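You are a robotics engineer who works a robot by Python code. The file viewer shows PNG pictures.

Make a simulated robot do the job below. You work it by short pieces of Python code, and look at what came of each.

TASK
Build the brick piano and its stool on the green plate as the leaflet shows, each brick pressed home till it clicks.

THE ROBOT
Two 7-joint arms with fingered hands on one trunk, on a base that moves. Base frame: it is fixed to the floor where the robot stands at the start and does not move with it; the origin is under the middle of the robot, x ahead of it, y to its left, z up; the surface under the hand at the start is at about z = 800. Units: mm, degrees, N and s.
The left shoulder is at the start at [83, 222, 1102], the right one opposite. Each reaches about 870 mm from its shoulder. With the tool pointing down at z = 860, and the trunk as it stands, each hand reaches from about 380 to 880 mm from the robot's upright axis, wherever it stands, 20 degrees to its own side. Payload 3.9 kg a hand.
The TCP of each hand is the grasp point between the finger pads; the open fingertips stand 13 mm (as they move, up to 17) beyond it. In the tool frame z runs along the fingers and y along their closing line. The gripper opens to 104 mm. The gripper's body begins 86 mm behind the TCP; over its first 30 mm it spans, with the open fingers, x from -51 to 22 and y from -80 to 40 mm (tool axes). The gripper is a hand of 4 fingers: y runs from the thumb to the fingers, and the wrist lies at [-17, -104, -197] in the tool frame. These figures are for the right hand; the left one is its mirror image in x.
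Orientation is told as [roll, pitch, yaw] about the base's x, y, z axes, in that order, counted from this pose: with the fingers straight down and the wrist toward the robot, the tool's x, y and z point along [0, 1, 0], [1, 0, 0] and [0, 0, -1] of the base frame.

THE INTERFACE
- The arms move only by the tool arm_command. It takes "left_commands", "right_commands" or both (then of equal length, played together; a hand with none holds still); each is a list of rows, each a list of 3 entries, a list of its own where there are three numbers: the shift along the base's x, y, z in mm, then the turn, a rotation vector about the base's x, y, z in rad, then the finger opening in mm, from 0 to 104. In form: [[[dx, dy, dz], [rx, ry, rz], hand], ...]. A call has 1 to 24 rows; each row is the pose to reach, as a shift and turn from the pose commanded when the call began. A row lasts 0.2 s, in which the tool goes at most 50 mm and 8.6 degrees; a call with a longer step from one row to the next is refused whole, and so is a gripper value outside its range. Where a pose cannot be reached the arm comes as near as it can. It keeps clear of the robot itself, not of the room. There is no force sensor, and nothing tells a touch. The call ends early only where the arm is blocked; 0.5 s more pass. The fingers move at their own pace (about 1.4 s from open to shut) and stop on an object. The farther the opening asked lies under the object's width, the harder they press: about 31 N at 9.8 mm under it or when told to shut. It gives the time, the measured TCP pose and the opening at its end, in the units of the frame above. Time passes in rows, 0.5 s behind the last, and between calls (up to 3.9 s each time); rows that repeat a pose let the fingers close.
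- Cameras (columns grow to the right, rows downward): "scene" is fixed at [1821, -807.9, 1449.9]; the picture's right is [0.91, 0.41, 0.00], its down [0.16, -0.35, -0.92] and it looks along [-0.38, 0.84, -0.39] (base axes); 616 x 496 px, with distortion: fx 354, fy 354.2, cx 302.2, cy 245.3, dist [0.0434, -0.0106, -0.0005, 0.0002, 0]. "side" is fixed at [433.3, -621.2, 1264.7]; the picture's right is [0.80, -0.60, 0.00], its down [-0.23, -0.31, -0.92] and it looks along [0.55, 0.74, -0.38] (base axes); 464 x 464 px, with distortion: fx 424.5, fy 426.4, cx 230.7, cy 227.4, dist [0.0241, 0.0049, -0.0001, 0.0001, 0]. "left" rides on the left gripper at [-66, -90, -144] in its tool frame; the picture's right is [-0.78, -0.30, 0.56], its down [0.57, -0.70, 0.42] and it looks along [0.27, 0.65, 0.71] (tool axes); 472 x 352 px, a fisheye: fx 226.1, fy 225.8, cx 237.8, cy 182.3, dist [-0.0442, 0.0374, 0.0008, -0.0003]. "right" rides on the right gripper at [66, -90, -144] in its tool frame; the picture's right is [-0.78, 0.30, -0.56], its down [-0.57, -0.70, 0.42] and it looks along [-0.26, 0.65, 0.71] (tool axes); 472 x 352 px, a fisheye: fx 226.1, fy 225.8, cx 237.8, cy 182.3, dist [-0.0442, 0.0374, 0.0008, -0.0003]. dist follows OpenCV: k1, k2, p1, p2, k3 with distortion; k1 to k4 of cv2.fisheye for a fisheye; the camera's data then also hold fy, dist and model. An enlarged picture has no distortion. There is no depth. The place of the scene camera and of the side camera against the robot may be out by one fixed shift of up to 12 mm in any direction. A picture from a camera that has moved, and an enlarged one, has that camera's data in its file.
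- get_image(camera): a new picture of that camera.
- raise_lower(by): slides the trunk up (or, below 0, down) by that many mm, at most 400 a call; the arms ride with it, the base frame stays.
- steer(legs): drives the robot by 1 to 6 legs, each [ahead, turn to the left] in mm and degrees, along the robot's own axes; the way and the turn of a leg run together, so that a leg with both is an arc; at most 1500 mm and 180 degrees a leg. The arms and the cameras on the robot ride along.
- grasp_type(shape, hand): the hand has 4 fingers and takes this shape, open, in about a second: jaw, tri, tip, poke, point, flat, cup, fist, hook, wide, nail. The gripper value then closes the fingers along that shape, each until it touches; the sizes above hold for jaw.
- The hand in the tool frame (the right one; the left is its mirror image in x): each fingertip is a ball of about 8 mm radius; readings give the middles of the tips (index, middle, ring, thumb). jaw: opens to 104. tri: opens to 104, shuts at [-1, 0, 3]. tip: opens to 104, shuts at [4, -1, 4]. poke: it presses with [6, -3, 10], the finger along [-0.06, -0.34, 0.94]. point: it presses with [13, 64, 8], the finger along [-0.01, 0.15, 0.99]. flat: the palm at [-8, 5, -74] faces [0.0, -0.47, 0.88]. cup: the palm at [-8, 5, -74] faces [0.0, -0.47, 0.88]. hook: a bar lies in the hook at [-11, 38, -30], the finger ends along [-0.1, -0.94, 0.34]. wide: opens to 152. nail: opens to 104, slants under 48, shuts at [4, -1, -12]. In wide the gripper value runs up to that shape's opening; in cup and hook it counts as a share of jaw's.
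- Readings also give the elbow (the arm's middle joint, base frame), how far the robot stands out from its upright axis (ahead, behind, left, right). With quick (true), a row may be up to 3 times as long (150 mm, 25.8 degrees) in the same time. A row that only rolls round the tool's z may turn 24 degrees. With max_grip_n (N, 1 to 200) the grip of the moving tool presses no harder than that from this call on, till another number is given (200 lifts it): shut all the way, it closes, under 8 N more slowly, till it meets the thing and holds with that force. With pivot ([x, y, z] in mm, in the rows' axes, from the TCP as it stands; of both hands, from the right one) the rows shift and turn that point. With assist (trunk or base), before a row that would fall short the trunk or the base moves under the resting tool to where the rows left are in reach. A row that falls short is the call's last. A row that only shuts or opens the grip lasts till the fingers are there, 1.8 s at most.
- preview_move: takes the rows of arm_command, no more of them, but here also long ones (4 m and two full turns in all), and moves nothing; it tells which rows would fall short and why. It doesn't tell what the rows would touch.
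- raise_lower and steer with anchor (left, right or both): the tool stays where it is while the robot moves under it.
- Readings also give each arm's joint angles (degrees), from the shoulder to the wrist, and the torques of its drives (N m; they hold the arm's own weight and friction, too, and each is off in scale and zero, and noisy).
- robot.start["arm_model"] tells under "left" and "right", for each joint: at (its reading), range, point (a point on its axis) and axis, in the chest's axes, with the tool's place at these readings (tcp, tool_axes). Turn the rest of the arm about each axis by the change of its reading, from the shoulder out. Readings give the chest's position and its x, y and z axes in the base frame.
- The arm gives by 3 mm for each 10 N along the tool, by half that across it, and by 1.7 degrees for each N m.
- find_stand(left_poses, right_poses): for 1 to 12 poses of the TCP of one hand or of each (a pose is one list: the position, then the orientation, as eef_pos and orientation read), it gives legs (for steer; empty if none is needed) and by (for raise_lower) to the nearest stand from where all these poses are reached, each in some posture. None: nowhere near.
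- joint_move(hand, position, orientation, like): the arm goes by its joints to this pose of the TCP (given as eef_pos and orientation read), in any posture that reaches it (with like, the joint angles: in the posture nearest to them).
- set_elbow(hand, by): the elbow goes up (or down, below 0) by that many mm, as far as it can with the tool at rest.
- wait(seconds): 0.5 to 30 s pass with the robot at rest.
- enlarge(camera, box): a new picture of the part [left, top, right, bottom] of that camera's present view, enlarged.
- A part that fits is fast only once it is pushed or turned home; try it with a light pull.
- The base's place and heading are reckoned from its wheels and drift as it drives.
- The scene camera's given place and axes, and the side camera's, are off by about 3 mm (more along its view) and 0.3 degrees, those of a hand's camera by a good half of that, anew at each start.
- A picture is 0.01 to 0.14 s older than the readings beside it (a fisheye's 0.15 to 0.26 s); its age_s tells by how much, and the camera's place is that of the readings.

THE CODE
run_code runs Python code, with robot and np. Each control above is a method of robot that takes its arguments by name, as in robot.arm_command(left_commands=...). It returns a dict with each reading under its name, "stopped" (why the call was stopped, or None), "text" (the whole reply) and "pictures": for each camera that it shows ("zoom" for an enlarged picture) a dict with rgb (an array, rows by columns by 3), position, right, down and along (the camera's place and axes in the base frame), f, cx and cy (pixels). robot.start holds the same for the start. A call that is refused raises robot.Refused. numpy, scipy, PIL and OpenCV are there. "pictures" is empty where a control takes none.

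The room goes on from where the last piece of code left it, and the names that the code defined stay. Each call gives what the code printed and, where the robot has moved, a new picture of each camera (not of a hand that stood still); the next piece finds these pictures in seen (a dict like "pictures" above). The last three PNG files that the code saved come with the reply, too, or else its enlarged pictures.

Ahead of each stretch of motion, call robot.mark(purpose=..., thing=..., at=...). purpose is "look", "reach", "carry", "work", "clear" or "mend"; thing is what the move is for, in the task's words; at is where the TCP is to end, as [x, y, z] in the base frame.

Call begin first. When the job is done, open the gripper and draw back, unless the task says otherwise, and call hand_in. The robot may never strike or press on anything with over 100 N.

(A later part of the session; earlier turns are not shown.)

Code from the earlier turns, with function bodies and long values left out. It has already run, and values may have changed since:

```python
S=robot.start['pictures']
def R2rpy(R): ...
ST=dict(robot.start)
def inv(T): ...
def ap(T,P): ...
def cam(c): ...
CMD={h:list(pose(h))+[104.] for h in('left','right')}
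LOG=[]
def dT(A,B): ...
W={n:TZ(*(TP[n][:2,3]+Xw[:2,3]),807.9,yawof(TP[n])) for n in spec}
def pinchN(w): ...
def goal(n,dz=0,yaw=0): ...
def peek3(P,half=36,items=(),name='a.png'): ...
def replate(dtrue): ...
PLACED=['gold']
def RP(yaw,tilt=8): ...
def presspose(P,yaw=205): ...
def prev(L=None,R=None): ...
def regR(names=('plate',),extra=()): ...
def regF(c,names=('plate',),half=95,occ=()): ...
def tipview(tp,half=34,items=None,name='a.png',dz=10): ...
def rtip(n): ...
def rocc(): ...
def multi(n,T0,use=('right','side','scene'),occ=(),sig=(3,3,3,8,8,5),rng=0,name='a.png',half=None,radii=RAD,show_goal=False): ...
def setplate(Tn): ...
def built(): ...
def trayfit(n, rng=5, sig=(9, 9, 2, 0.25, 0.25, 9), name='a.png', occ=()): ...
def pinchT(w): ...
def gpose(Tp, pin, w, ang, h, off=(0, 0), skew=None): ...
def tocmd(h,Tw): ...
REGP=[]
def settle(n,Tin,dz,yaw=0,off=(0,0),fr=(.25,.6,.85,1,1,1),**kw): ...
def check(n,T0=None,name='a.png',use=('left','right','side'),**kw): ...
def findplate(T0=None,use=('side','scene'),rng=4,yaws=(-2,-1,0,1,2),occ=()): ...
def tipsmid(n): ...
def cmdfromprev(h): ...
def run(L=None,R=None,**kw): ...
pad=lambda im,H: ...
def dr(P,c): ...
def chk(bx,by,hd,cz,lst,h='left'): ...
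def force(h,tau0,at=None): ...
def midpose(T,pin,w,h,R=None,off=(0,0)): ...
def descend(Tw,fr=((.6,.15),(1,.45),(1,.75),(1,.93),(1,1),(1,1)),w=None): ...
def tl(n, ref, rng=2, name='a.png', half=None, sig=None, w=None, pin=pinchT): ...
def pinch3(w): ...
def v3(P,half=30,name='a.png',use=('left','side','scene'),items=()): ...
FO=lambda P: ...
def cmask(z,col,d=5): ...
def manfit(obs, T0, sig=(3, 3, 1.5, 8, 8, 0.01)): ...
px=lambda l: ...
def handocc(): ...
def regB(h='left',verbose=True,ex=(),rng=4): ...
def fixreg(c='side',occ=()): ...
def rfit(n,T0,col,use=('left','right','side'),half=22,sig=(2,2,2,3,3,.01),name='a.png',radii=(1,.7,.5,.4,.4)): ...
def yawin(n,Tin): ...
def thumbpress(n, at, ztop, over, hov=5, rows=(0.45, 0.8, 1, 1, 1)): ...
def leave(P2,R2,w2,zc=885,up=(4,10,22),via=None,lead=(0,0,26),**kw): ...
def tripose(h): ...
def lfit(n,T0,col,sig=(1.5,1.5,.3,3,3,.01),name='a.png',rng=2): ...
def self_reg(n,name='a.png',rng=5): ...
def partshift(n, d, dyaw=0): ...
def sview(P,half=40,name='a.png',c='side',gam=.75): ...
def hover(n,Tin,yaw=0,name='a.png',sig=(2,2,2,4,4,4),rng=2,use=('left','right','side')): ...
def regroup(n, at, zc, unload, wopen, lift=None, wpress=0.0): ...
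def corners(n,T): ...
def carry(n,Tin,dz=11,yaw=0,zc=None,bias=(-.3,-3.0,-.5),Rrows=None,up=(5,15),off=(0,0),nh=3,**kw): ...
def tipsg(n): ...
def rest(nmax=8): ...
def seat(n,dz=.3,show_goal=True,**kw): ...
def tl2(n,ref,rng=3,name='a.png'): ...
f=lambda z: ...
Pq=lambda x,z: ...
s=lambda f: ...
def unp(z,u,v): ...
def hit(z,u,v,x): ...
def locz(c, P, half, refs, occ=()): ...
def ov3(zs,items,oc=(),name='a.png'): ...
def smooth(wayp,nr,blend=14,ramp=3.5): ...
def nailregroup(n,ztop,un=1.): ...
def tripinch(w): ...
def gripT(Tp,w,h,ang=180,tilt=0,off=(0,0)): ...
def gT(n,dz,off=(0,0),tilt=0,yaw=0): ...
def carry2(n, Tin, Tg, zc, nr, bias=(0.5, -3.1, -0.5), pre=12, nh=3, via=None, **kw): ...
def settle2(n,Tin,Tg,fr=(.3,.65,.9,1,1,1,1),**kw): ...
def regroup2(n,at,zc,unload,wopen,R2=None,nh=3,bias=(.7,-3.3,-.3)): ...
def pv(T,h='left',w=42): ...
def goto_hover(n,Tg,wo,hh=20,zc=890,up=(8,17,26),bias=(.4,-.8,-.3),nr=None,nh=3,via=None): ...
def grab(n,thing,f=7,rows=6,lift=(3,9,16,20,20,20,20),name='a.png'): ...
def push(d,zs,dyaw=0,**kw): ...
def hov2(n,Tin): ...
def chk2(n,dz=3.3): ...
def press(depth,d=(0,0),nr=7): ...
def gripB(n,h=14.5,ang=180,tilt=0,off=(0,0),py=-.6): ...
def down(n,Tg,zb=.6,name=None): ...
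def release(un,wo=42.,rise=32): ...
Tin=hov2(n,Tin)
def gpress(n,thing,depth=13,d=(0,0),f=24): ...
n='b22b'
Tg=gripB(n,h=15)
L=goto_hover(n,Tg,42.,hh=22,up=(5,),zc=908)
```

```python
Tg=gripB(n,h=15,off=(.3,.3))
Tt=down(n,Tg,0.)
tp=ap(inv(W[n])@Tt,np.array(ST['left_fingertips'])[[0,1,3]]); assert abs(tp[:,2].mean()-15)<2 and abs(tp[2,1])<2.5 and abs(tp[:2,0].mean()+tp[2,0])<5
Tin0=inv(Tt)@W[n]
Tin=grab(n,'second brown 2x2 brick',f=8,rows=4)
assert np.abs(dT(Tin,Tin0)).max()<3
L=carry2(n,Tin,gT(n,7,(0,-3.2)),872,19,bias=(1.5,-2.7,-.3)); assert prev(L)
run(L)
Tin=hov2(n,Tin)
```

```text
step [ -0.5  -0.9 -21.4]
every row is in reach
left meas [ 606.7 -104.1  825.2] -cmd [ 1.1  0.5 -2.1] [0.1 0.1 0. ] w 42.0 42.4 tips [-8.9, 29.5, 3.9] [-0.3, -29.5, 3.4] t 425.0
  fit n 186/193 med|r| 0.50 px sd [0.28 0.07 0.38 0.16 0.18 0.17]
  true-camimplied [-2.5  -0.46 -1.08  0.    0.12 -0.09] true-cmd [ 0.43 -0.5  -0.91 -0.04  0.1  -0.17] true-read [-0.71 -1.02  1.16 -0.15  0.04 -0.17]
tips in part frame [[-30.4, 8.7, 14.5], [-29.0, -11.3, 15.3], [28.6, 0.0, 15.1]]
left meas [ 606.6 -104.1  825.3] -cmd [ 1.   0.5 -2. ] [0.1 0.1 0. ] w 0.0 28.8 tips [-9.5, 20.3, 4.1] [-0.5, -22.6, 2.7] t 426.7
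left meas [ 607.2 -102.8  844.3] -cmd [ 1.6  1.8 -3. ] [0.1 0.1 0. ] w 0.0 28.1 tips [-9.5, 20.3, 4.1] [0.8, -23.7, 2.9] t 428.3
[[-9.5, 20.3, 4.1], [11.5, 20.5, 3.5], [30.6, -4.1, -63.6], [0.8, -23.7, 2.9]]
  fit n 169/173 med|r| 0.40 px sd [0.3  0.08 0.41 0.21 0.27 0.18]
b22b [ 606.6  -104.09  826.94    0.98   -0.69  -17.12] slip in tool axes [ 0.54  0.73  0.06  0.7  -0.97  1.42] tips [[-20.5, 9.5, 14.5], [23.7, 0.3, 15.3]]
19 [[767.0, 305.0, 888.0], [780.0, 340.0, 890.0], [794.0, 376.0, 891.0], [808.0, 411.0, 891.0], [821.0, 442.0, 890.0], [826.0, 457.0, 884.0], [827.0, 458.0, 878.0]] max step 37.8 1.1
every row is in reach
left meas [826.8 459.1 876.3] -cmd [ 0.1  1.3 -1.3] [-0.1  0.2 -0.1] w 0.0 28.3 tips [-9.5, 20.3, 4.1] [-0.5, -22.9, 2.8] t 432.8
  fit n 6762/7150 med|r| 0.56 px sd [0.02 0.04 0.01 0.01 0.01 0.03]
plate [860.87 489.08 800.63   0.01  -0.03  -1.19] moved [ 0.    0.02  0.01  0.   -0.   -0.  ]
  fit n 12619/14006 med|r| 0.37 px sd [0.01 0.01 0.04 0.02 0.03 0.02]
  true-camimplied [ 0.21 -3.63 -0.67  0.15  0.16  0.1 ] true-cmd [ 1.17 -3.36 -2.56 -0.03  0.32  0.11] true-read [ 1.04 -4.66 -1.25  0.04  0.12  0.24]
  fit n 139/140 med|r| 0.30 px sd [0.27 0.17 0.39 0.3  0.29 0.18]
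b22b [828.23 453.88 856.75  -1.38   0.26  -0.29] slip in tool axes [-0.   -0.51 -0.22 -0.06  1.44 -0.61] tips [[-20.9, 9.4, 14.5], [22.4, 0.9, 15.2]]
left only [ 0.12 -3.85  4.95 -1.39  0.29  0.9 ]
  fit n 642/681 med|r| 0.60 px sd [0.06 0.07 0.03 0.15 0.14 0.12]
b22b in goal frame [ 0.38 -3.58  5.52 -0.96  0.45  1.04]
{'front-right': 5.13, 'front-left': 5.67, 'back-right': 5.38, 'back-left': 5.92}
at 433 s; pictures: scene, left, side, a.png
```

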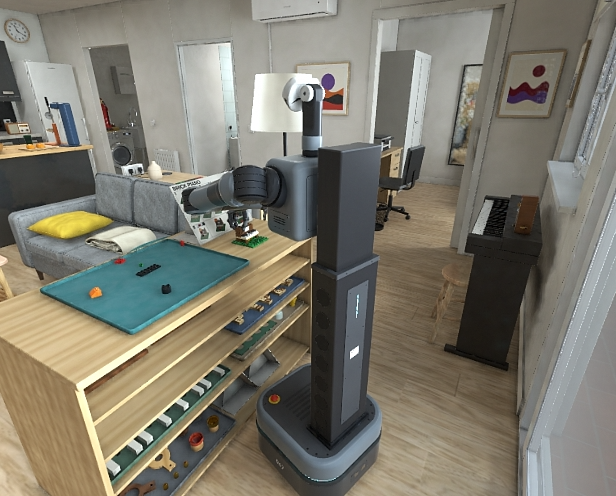

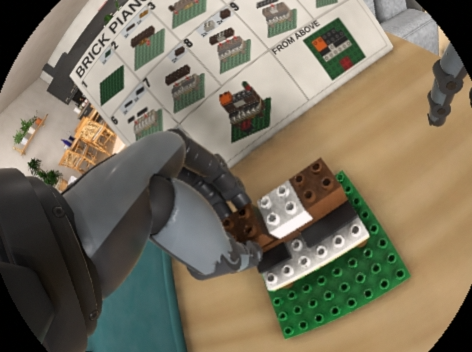

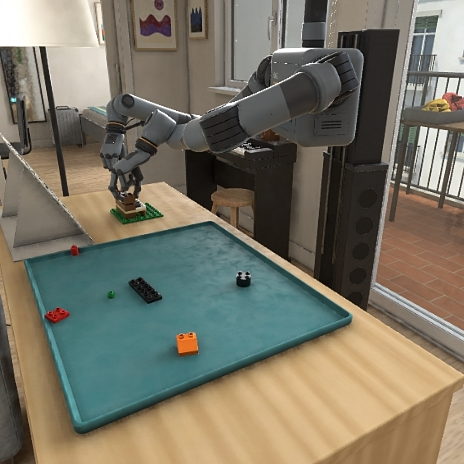

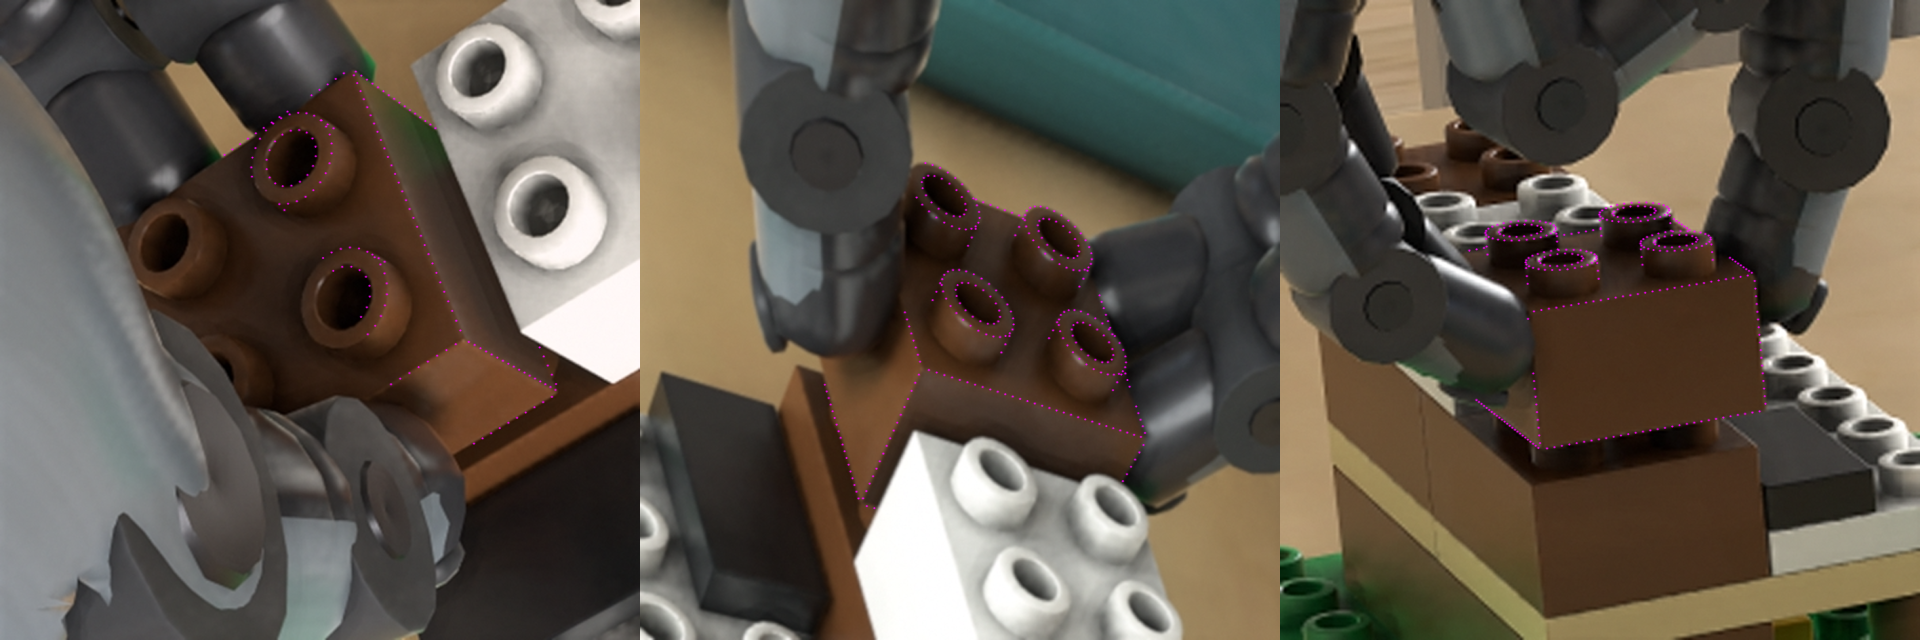

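```python
settle2(n,Tin,gT(n,5.1,(0,-.4)),fr=(.4,.75,1,1,1,1))
Tin=hov2(n,Tin)
```

```text
step [-0.45  2.91 -0.43]
left meas [826.  462.3 875.5] -cmd [-0.2  1.6 -1.7] [0.1 0.4 0. ] w 0.0 28.3 tips [-9.5, 20.3, 4.1] [-0.5, -22.9, 2.8] t 434.1
  fit n 6818/7189 med|r| 0.55 px sd [0.02 0.04 0.01 0.01 0.01 0.03]
plate [860.87 489.07 800.64   0.01  -0.03  -1.19] moved [-0.   -0.01  0.01  0.   -0.    0.  ]
  fit n 12623/13956 med|r| 0.38 px sd [0.01 0.01 0.04 0.02 0.03 0.02]
  true-camimplied [ 0.41 -4.37 -0.79  0.17  0.15  0.12] true-cmd [ 1.07 -2.89 -1.69  0.18  0.41  0.26] true-read [ 1.28 -4.48 -0.01  0.09  0.04  0.25]
  fit n 126/128 med|r| 0.33 px sd [0.29 0.24 0.41 0.45 0.32 0.24]
b22b [827.77 457.86 857.16   0.42  -0.06  -1.08] slip in tool axes [ 0.01  0.28  0.62  0.12 -0.21  0.04] tips [[-20.9, 9.3, 14.4], [22.4, 0.8, 15.3]]
left only [-0.42  0.13  5.34  0.41 -0.03  0.1 ]
  fit n 614/663 med|r| 0.58 px sd [0.06 0.08 0.03 0.15 0.14 0.12]
b22b in goal frame [-0.11  0.37  5.89  0.47  0.14  0.13]
{'front-right': 5.98, 'front-left': 5.71, 'back-right': 6.06, 'back-left': 5.79}
at 434 s; pictures: scene, left, side, a.png
```

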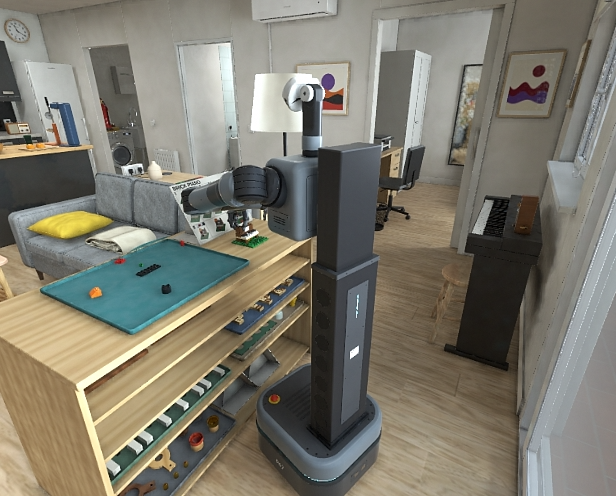

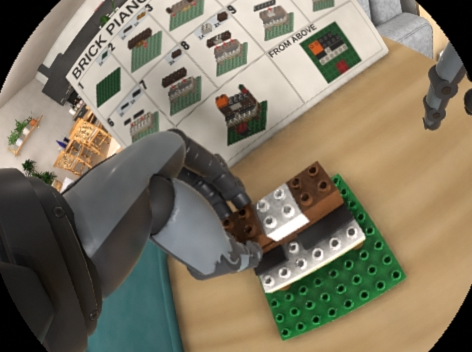

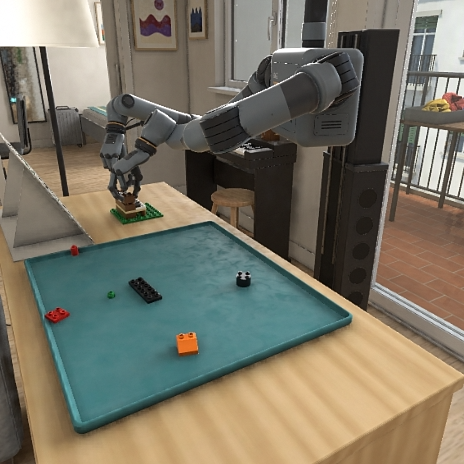

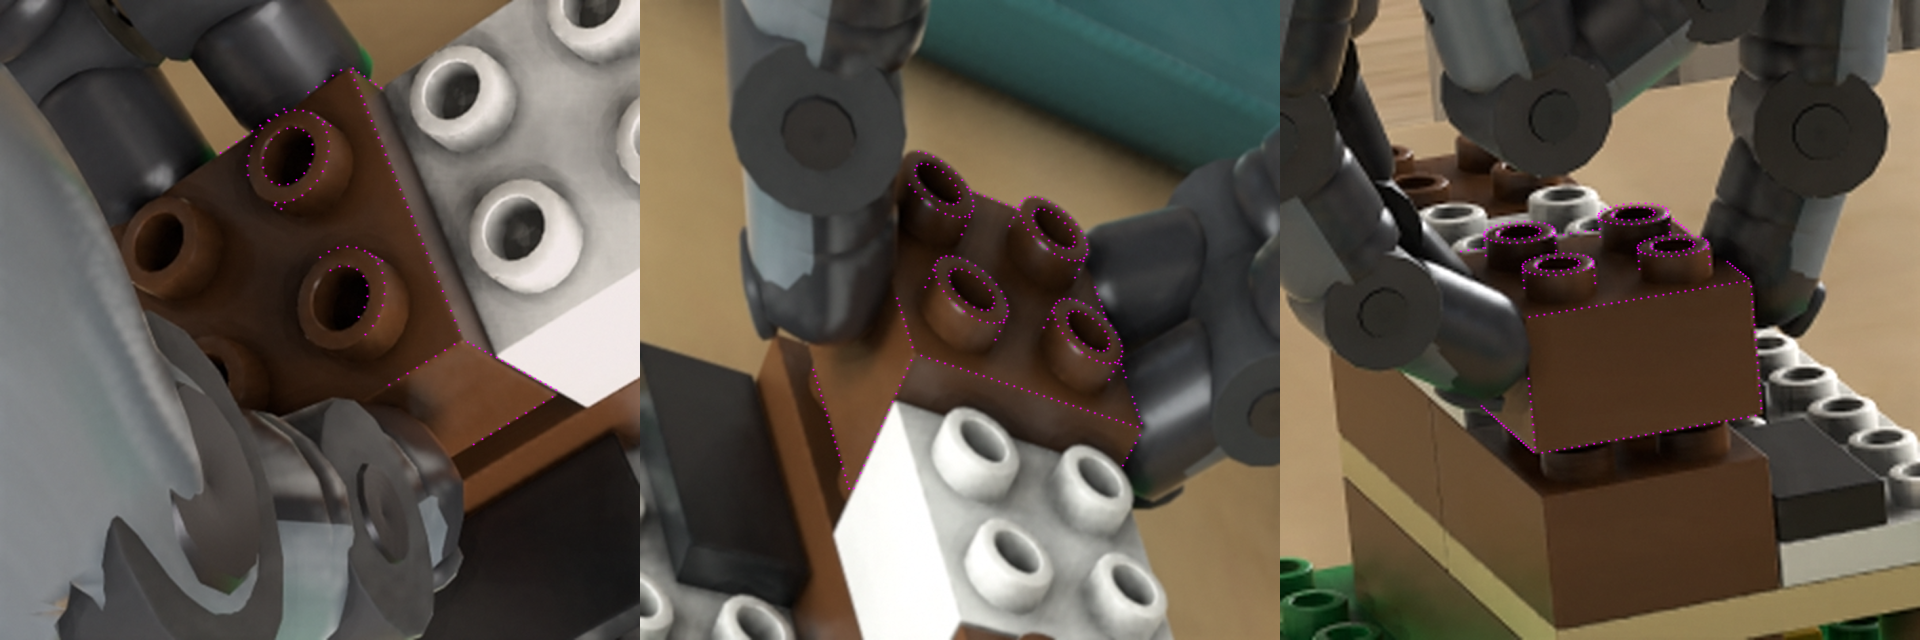

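```python
push((.1,-.3),(1,2.3,3.6,4.8,5.5))
Tin=hov2(n,Tin)
```

```text
left meas [828.  462.9 873. ] -cmd [1.7 2.5 1.3] [0.2 0.5 0. ] w 0.0 28.9 tips [-9.5, 20.3, 4.1] [0.6, -23.8, 1.4] t 435.8
[-0.2 -0.2  5. ] [[-9.5, 20.3, 4.1], [10.8, 20.1, 3.2], [30.5, -3.9, -64.8], [0.6, -23.8, 1.4]]
  fit n 6717/7070 med|r| 0.55 px sd [0.03 0.04 0.01 0.01 0.01 0.03]
plate [860.86 489.05 800.65   0.02  -0.03  -1.18] moved [-0.02 -0.02  0.01  0.   -0.    0.01]
  fit n 12432/13766 med|r| 0.37 px sd [0.01 0.01 0.04 0.02 0.03 0.02]
  true-camimplied [ 0.46 -3.66 -2.16  0.16  0.19  0.17] true-cmd [ 1.96 -2.76  1.12  0.28  0.58  0.28] true-read [ 0.27 -5.25 -0.2   0.1   0.11  0.27]
  fit n 142/145 med|r| 0.48 px sd [0.3  0.28 0.41 0.56 0.29 0.28]
b22b [828.88 458.74 855.31   3.16   1.17  -1.4 ] slip in tool axes [-0.79  0.15 -0.29 -0.84 -2.59  0.37] tips [[-21.4, 8.8, 12.8], [22.9, -0.4, 16.3]]
left only [ 0.69  1.06  3.48  3.14  1.2  -0.22]
  fit n 662/700 med|r| 0.62 px sd [0.06 0.08 0.03 0.15 0.14 0.13]
b22b in goal frame [ 0.94 -0.22  4.06 -0.21  0.88 -0.14]
{'front-right': 3.76, 'front-left': 3.88, 'back-right': 4.25, 'back-left': 4.37}
at 436 s; pictures: scene, side, a.png
```

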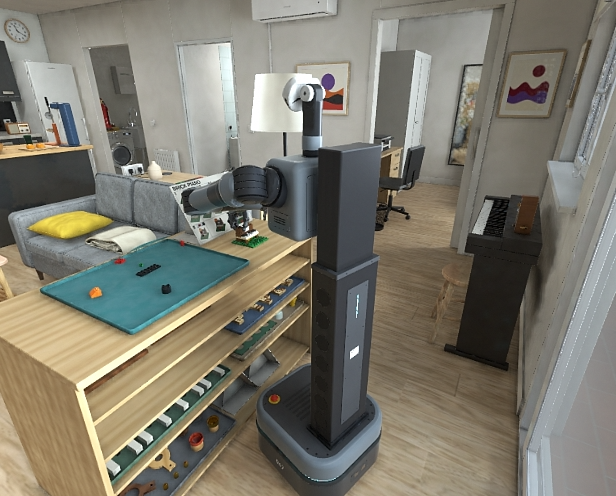

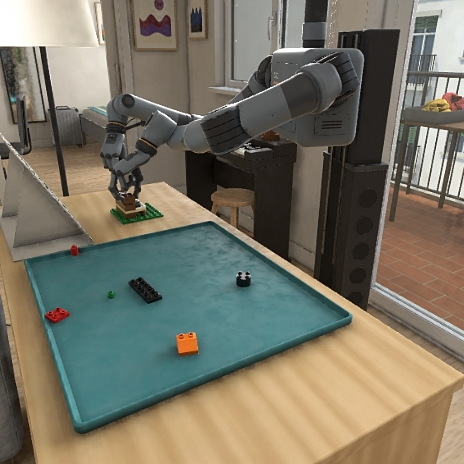

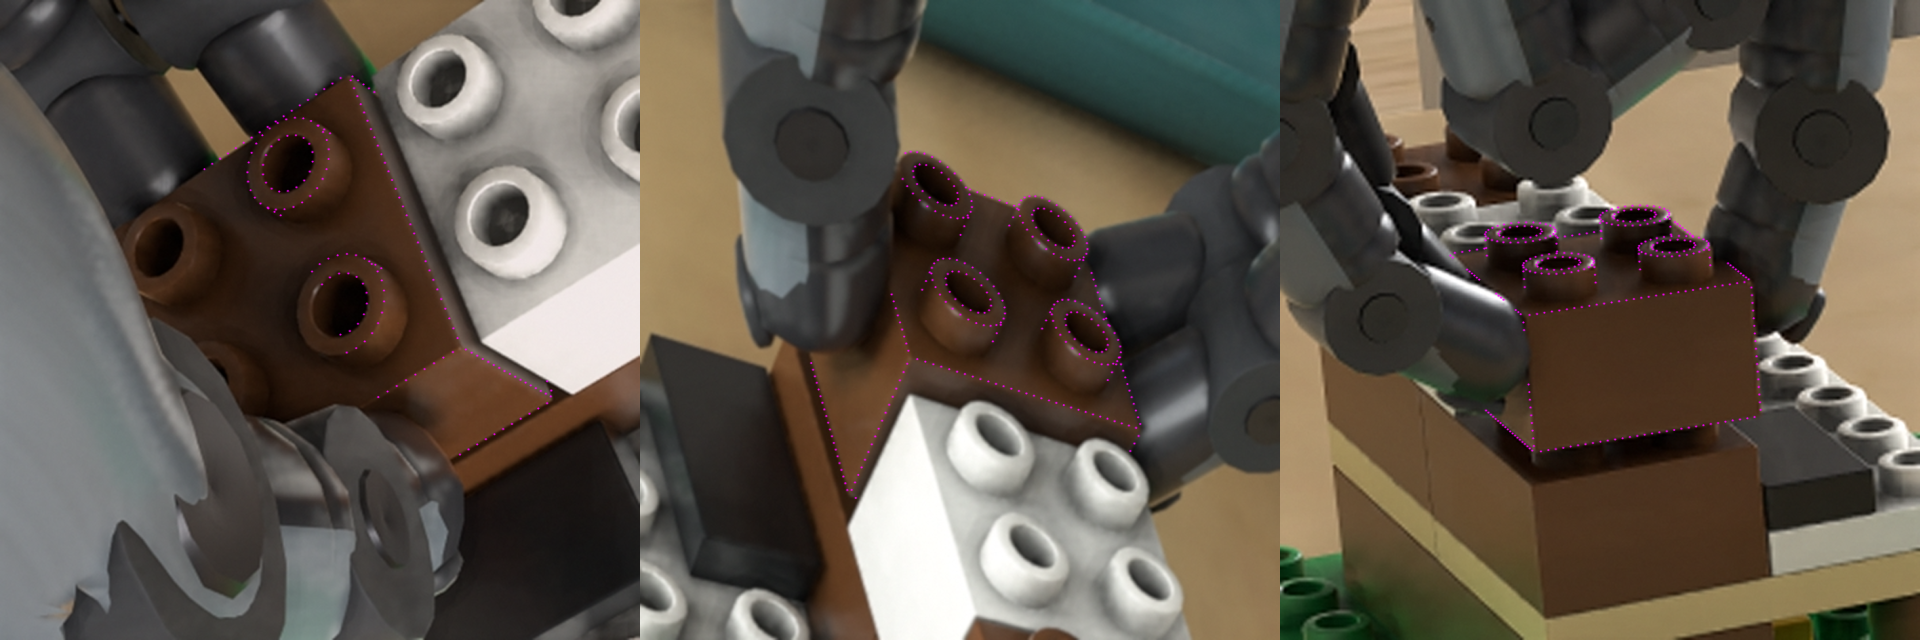

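```python
P,R_,w=CMD['left']
run([(P+np.array(d),R_,w) for d in ((0,0,2),(-.7,.1,2.6),(-1.1,.15,2.4),(-1.1,.15,1.2),(-1.1,.15,0),(-1.1,.15,-.6),(-1.1,.15,-.6),(-1.1,.15,-.6),(-1.1,.15,-.6))])
Tin=hov2(n,Tin)
```

```text
left meas [827.3 463.5 872.6] -cmd [2.1 2.9 1.5] [0.2 0.4 0. ] w 0.0 28.9 tips [-9.5, 20.3, 4.1] [0.5, -23.4, 1.9] t 437.7
  fit n 6659/7047 med|r| 0.54 px sd [0.03 0.04 0.01 0.01 0.01 0.03]
plate [861.17 489.85 800.66   0.02  -0.03  -1.13] moved [ 0.31  0.81  0.01  0.   -0.    0.05]
  fit n 12442/13788 med|r| 0.38 px sd [0.01 0.01 0.04 0.02 0.03 0.02]
  true-camimplied [ 1.87 -4.01 -1.62  0.14  0.08  0.09] true-cmd [ 2.4  -2.03  1.15  0.25  0.51  0.22] true-read [ 0.31 -4.97 -0.38  0.06  0.14  0.21]
  fit n 138/141 med|r| 0.37 px sd [0.28 0.25 0.39 0.47 0.28 0.25]
b22b [828.17 458.59 854.55   0.07   0.27  -0.88] slip in tool axes [-0.25  0.29  0.77  0.51 -0.29 -0.51] tips [[-21.0, 9.3, 13.7], [22.8, -0.4, 15.6]]
left only [-0.35  0.11  2.71  0.05  0.3   0.24]
  fit n 639/685 med|r| 0.57 px sd [0.06 0.08 0.03 0.16 0.14 0.12]
b22b in goal frame [-0.04  0.13  3.24 -0.38  0.26  0.45]
{'front-right': 3.06, 'front-left': 3.27, 'back-right': 3.21, 'back-left': 3.42}
at 438 s; pictures: scene, side, a.png
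```

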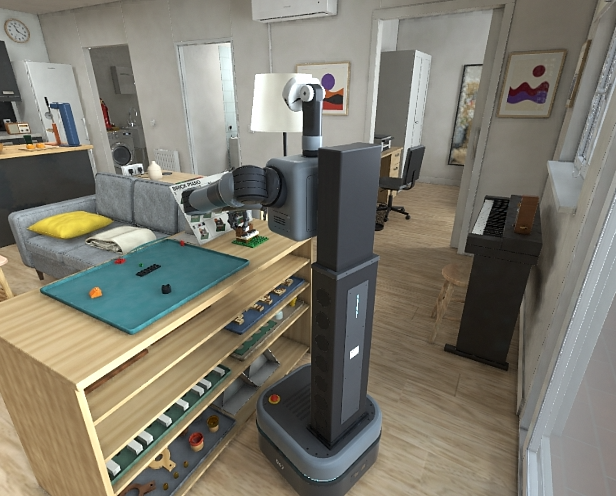

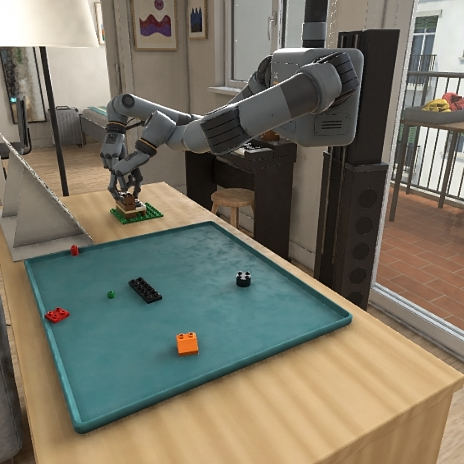

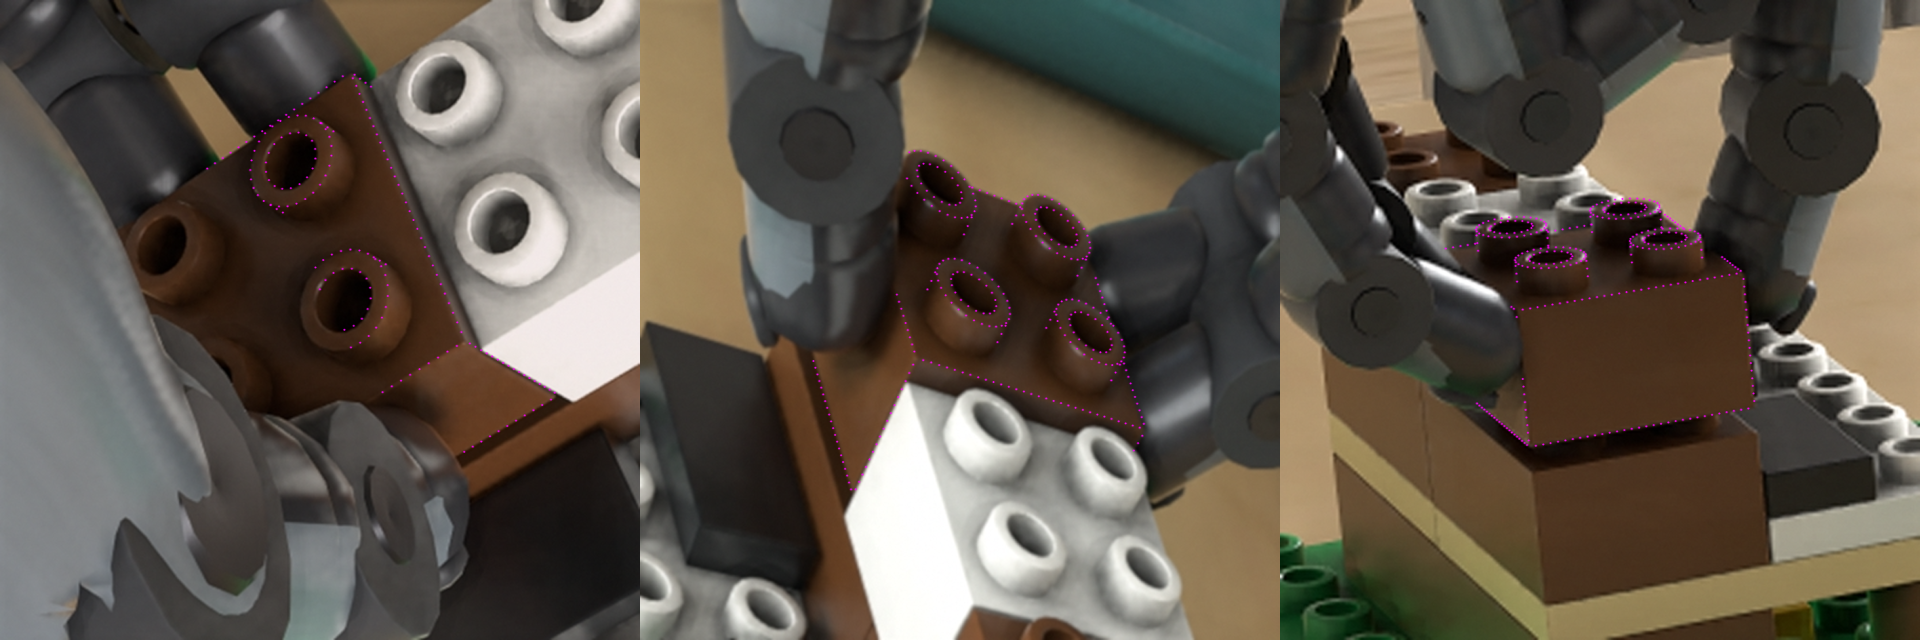

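```python
T=gpress(n,'second brown 2x2 brick',13,(-.2,-.4))
```

```text
left meas [827.5 462.8 867.1] -cmd [2.5 2.6 9. ] [0.6 0.9 0.1] w 0.0 25.8 tips [-8.8, 19.1, 3.3] [0.9, -21.5, 2.3] t 439.8
[ 2.4 -4.  18.5] [[-8.8, 19.1, 3.3], [10.8, 20.1, 3.2], [30.5, -3.9, -64.8], [0.9, -21.5, 2.3]]
  fit n 6550/6966 med|r| 0.53 px sd [0.03 0.04 0.01 0.01 0.01 0.03]
plate [861.16 489.84 800.66   0.02  -0.03  -1.12] moved [-0.01 -0.02  0.    0.   -0.    0.01]
  fit n 12347/13725 med|r| 0.36 px sd [0.01 0.01 0.04 0.02 0.03 0.02]
  true-camimplied [ 0.4  -3.88 -0.97  0.2   0.21  0.17] true-cmd [ 2.92 -1.67  9.59  0.65  0.93  0.25] true-read [ 0.43 -4.31  0.57  0.06  0.07  0.14]
  fit n 599/654 med|r| 0.71 px sd [0.07 0.08 0.03 0.17 0.15 0.13]
b22b in goal frame [-0.1   0.11 -0.04  0.57  0.15  0.65]
  tips in goal frame [[-19.8, 8.6, 13.0], [20.9, -0.6, 13.1]]
tips [[-19.8, 8.6, 13.0], [-20.6, -11.0, 12.9], [20.9, -0.6, 13.1]] mean [-6.5 -1.  13. ]
{'front-right': 0.07, 'front-left': -0.24, 'back-right': 0.16, 'back-left': -0.16}
at 440 s; pictures: scene, left, side, a.png
```

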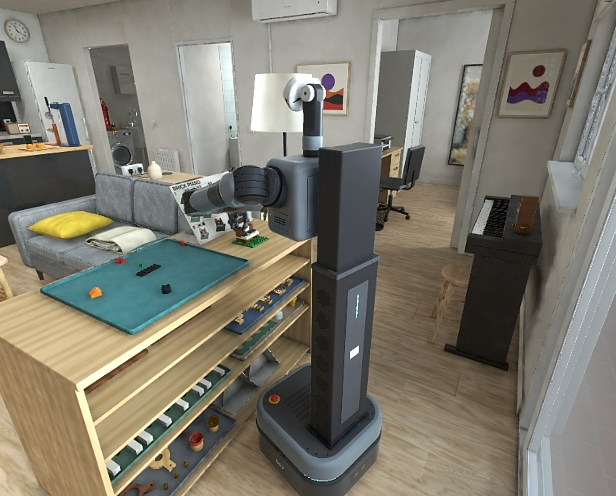

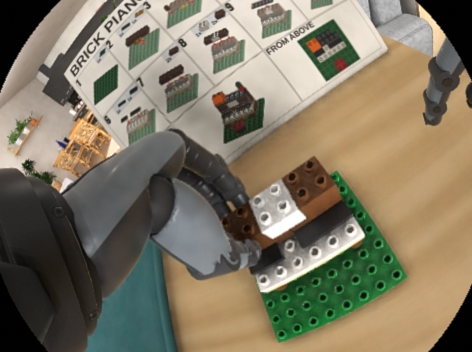

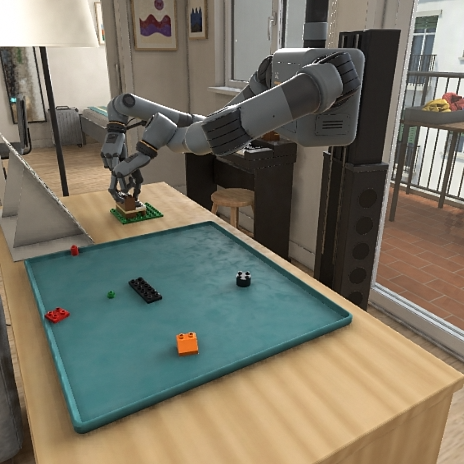

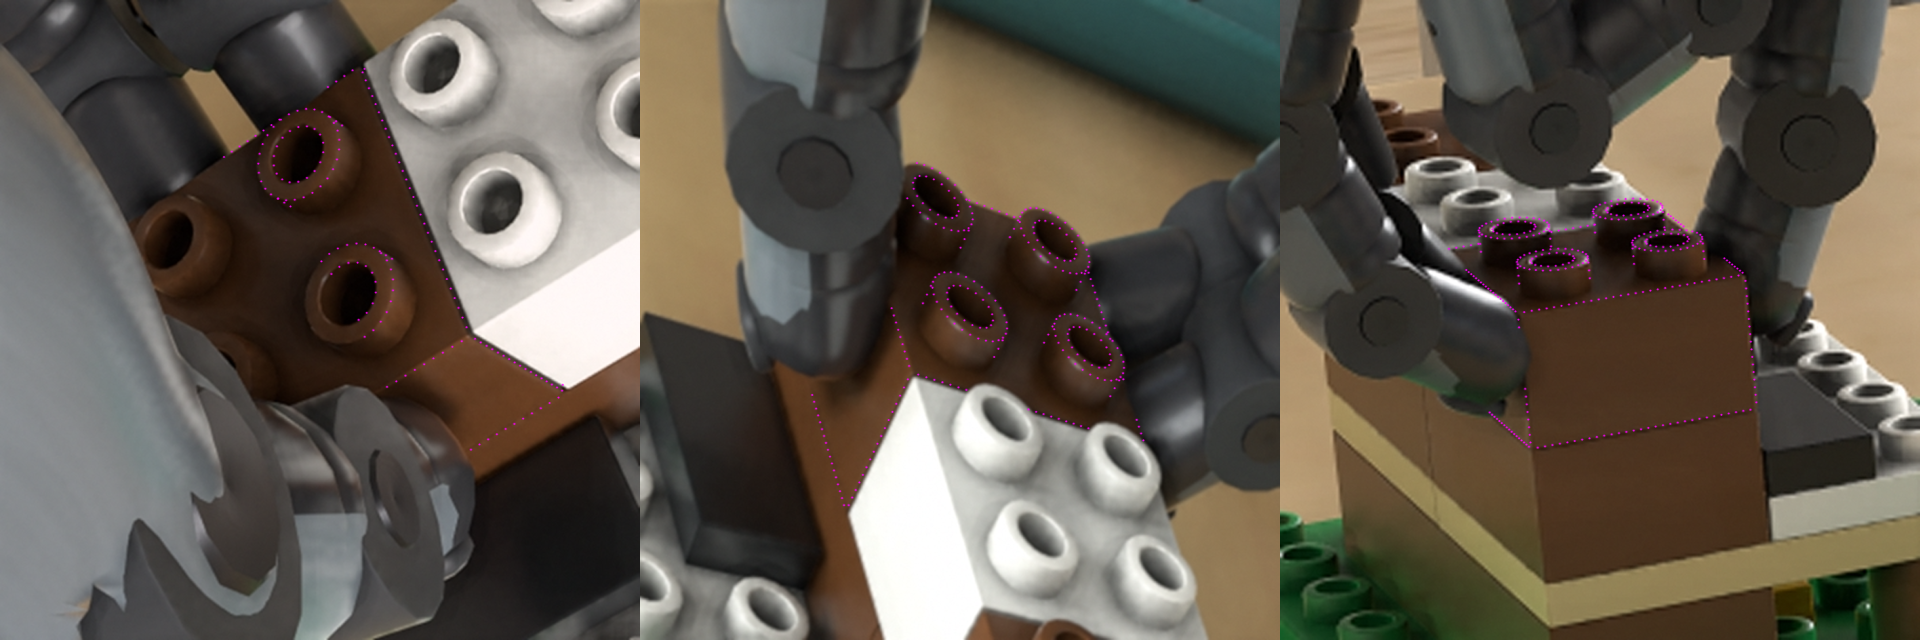

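```python
PLACED.append(n); W[n]=goal(n); REGP.append(n)
for h,P,R_,w,Pm,Rm,s in LOG:
    if h=='left' and 170<s['time']<276 and P[1]<300:
        print(round(s['time'],1),s['left_shape'],P.round(1),np.round(R2rpy(R_),1),(Pm-P).round(1),round(w),s['left_width'],[s['left_fingertips'][i] for i in(0,1,3)])
```

```text
186.9 tri [898.2  43.1 841. ] [  0.    0.  146.6] [0.3 1.4 1.1] 56 53.6 [[-10.6, 35.2, 3.5], [11.6, 36.0, 4.0], [-0.3, -36.3, 3.4]]
188.2 tri [898.3  39.8 820.8] [  0.    0.  146.3] [-0.1  0.1  1.1] 56 54.0 [[-10.6, 35.2, 3.5], [11.6, 36.0, 4.0], [-0.3, -36.3, 3.4]]
190.1 tri [898.9  41.  819.9] [  0.    0.  146.3] [0.3 2.2 2.1] 0 31.6 [[-8.4, 23.0, 4.7], [10.9, 24.4, 4.6], [0.1, -24.2, 3.4]]
191.4 tri [898.9  41.  833.9] [  0.    0.  146.3] [ 1.   0.9 -0.2] 0 31.1 [[-9.0, 22.1, 4.5], [10.9, 24.4, 4.6], [0.1, -24.2, 3.4]]
211.0 tri [840.3 129.6 840.7] [   0.     0.  -168.3] [-0.4 -1.3 -0.7] 72 71.4 [[-10.9, 43.4, 3.8], [10.8, 44.6, 3.4], [-0.2, -44.6, 3.3]]
212.3 tri [840.7 129.6 821.4] [   0.    -0.  -168.2] [-0.9 -0.6  0.2] 72 71.5 [[-10.9, 43.4, 3.8], [10.8, 44.6, 3.4], [-0.2, -44.6, 3.3]]
214.3 tri [840.6 129.  821.6] [  -0.    -0.  -168.2] [-0.7  1.5  1. ] 0 45.4 [[-9.1, 28.6, 4.4], [11.2, 31.2, 4.3], [0.7, -32.1, 3.2]]
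215.4 tri [840.6 129.  835.6] [  -0.    -0.  -168.2] [ 0.6  0.3 -0.6] 0 45.7 [[-9.4, 27.9, 3.6], [11.2, 31.2, 4.3], [0.7, -32.1, 3.2]]
230.3 tri [760.6 193.1 841.5] [  0.    0.  164.4] [ 0.3 -2.1 -1.5] 42 39.7 [[-8.4, 29.0, 4.6], [10.8, 28.9, 4.3], [-0.3, -29.3, 3.8]]
231.6 tri [759.2 193.8 821.9] [  0.    0.  164.4] [-0.1  0.1 -0.1] 42 39.7 [[-8.4, 29.0, 4.6], [10.8, 28.9, 4.3], [-0.3, -29.3, 3.8]]
233.3 tri [759.2 193.8 821.9] [  0.    0.  164.4] [-0.7  0.5  2.1] 0 24.5 [[-7.9, 19.4, 3.0], [11.1, 18.8, 4.4], [-0.2, -19.1, 2.4]]
234.0 tri [759.2 193.8 821.2] [  0.    0.  164.4] [-0.7  0.4  2.7] 0 24.5 [[-7.9, 19.4, 3.0], [11.1, 18.8, 4.4], [-0.2, -19.1, 2.4]]
236.5 tri [759.2 193.8 835.2] [  0.    0.  164.4] [-0.1  0.3  0.6] 0 0.1 [[-6.9, 7.5, 5.5], [11.2, 6.1, 4.1], [0.1, -8.0, 3.2]]
238.8 tri [761.2 193.8 821.2] [  0.   -0.2 165.3] [-0.4  0.1  0. ] 38 36.5 [[-8.7, 27.1, 3.5], [10.8, 26.5, 3.8], [-0.2, -28.1, 2.7]]
240.7 tri [761.2 193.5 821.2] [  0.   -0.2 165.3] [-0.7  0.7  0.5] 0 15.8 [[-7.9, 13.1, 3.2], [10.7, 16.8, 3.9], [0.6, -16.8, 2.4]]
241.8 tri [761.2 193.5 835.2] [  0.   -0.2 165.3] [ 0.8  0.5 -0.3] 0 15.3 [[-8.3, 12.0, 4.2], [10.7, 16.8, 3.9], [0.6, -16.8, 2.4]]
258.6 tri [831.1 -28.3 838.2] [  0.    0.  162.1] [ 0.  -0.2 -1.2] 18 16.8 [[-8.4, 16.7, 3.4], [11.6, 17.7, 4.1], [0.5, -18.1, 2.3]]
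259.9 tri [831.1 -28.3 821. ] [  0.    0.  162.2] [-0.7  0.5  0.8] 18 17.1 [[-8.4, 16.7, 3.4], [11.6, 17.7, 4.1], [0.5, -18.1, 2.3]]
261.5 tri [831.1 -28.3 820.1] [  0.    0.  162.2] [-0.4 -0.5  0.6] 0 10.3 [[-7.9, 13.6, 4.6], [10.6, 11.2, 3.2], [-0.3, -13.2, 2.8]]
263.4 tri [831.1 -28.3 828.1] [  0.    0.  162.2] [0.8 0.9 0.3] 0 0.2 [[-6.9, 6.7, 3.4], [10.9, 3.1, 3.5], [0.7, -6.1, 3.3]]
265.7 tri [830.5 -28.8 818.5] [  0.2  -0.  167.6] [-0.1  0.7  2.3] 20 20.8 [[-8.3, 17.6, 4.1], [11.2, 18.5, 4.2], [-0.3, -17.2, 3.1]]
267.7 tri [830.5 -29.2 818.2] [  0.2  -0.  167.6] [1.4 2.  3.5] 0 6.4 [[-8.1, 10.9, 4.5], [11.3, 10.9, 3.2], [1.0, -14.1, 4.3]]
269.2 tri [830.5 -29.2 841.2] [   0.     0.  -179.5] [ 0.8 -0.1  2.4] 60 46.6 [[-10.4, 34.7, 4.2], [11.4, 34.2, 4.2], [0.1, -33.7, 3.2]]
274.7 nail [830.8 -34.1 817.4] [   0.     0.  -179.5] [-0.3  0.7  0. ] 17 18.7 [[-8.5, 14.7, -12.1], [10.7, -3.3, -46.1], [-0.9, -18.5, -13.5]]
at 440 s; pictures: none, as the robot has not moved
```

```python
robot.mark(purpose='clear',thing='second brown 2x2 brick',at=[float(x) for x in CMD['left'][0]+[0,0,40]])
L=release(8.8); assert prev(L); run(L,max_grip_n=8)
n='black26'; Tg=gripB(n,h=8.6,py=-.6)
L=goto_hover(n,Tg,38.,hh=17,up=(5,),zc=908,bias=(1,-.3,-1)); assert len(L)<=24 and prev(L)
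robot.mark(purpose='reach',thing='black 2x6 plate',at=[float(x) for x in Tg[:3,3]])
run(L)
Tt=self_reg(n,rng=6); print(ST['left_fingertips'])
```

```text
every row is in reach
left meas [826.9 460.1 897.1] -cmd [ 1.9 -0.1 -1.8] [0.1 0.3 0.1] w 42.0 40.1 tips [-9.5, 29.0, 3.9] [0.1, -29.6, 2.7] t 442.6
16 [[825.0, 460.0, 904.0], [820.0, 443.0, 910.0], [808.0, 402.0, 908.0], [796.0, 361.0, 902.0], [784.0, 320.0, 896.0], [772.0, 279.0, 890.0], [723.0, 114.0, 866.0], [711.0, 73.0, 858.0], [702.0, 43.0, 844.0], [699.0, 32.0, 838.0], [699.0, 32.0, 838.0]]
every row is in reach
left meas [701.   34.1 836. ] -cmd [ 2.3  2.3 -2. ] [ 0.2  0.1 -0.2] w 38.0 38.1 tips [-8.7, 27.3, 4.2] [0.0, -29.0, 2.7] t 445.9
  fit n 399/435 med|r| 0.32 px sd [0.25 0.12 0.42 0.22 0.22 0.2 ]
  true-camimplied [-0.56  0.22  0.18  0.07  0.06 -0.16] true-cmd [ 2.23  1.65 -2.29  0.26  0.24 -0.44] true-read [-0.05 -0.66 -0.29  0.06  0.13 -0.2 ]
tips in part frame [[-26.5, 11.2, 23.8], [-26.4, -8.2, 23.6], [29.7, 2.1, 25.0]]
[[-8.7, 27.3, 4.2], [10.7, 27.0, 4.3], [30.5, -6.7, -54.5], [0.0, -29.0, 2.7]]
at 446 s; pictures: scene, left, side, a.png
```

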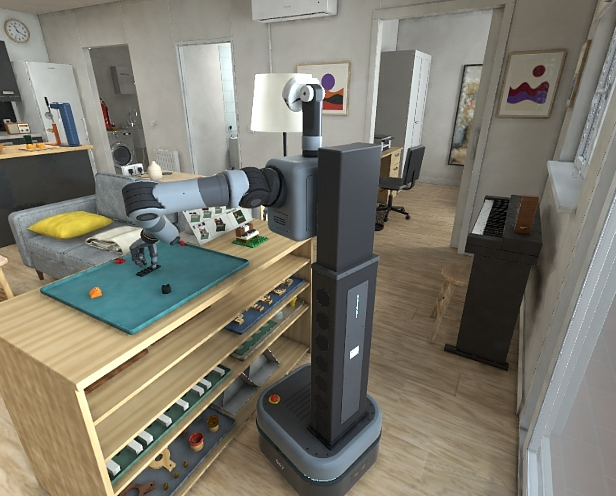

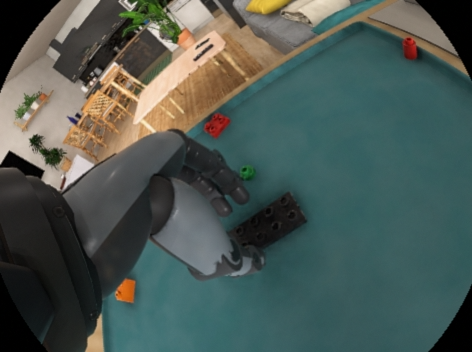

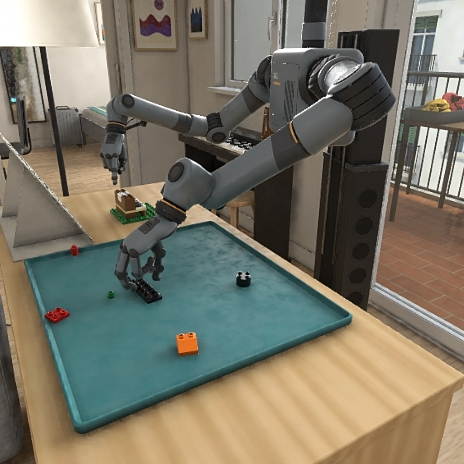

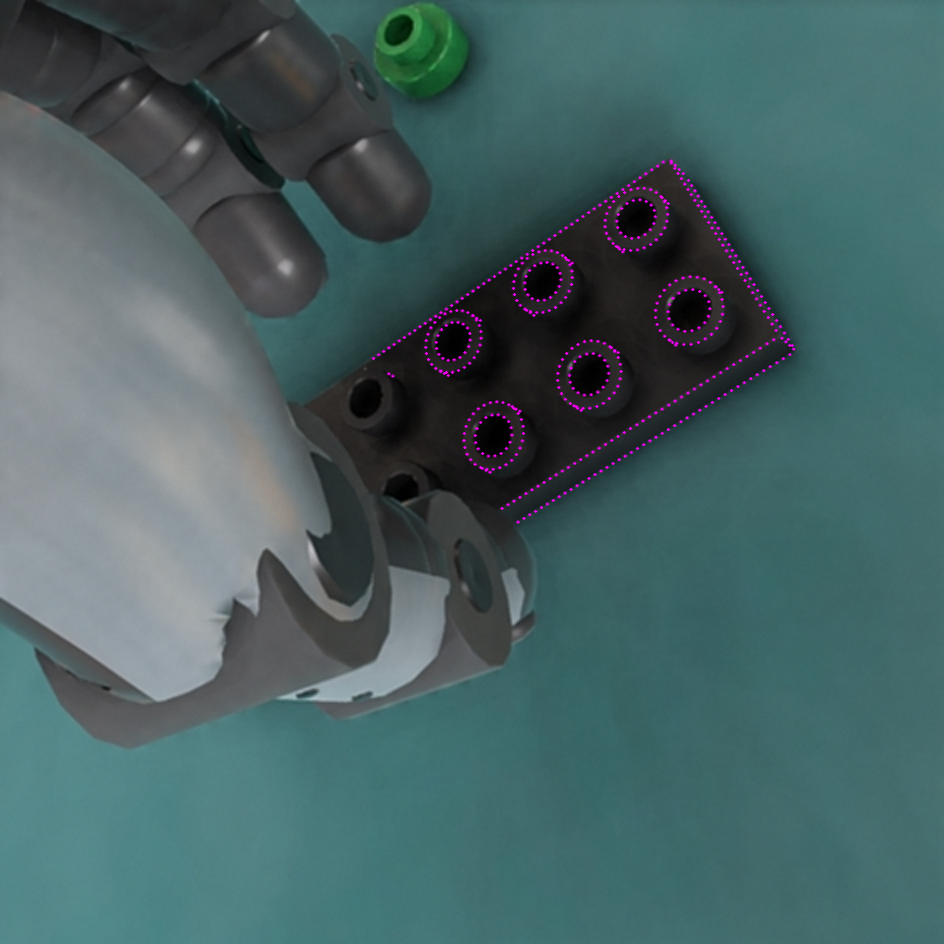

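```python
Tg=gripB(n,h=8.6,py=-.8,off=(0,-.3))
tau0=np.array(ST['left_joint torques'])
Tt=down(n,Tg,-.3); print(force('left',tau0))
S['side']=cam('side'); S['scene']=cam('scene'); v3(W[n][:3,3]+[0,0,8],42)
```

```text
step [ -1.4  -2.3 -15.7]
every row is in reach
left meas [698.9  29.9 821.6] -cmd [ 1.6  0.4 -0.4] [-0.   0.2 -0.1] w 38.0 39.4 tips [-8.7, 27.3, 4.2] [-1.0, -27.2, 3.4] t 447.4
  fit n 386/422 med|r| 0.30 px sd [0.25 0.12 0.41 0.23 0.22 0.21]
  true-camimplied [-0.45 -0.92 -1.05  0.11  0.01  0.01] true-cmd [ 1.1   0.18 -0.8   0.08  0.04 -0.25] true-read [-0.51 -0.2  -0.41  0.12 -0.18 -0.16]
tips in part frame [[-29.3, 7.3, 9.0], [-29.0, -12.1, 8.9], [25.2, -0.2, 10.0]]
[-0.2  0.7 -0.3]
at 447 s; pictures: scene, left, side, a.png
```

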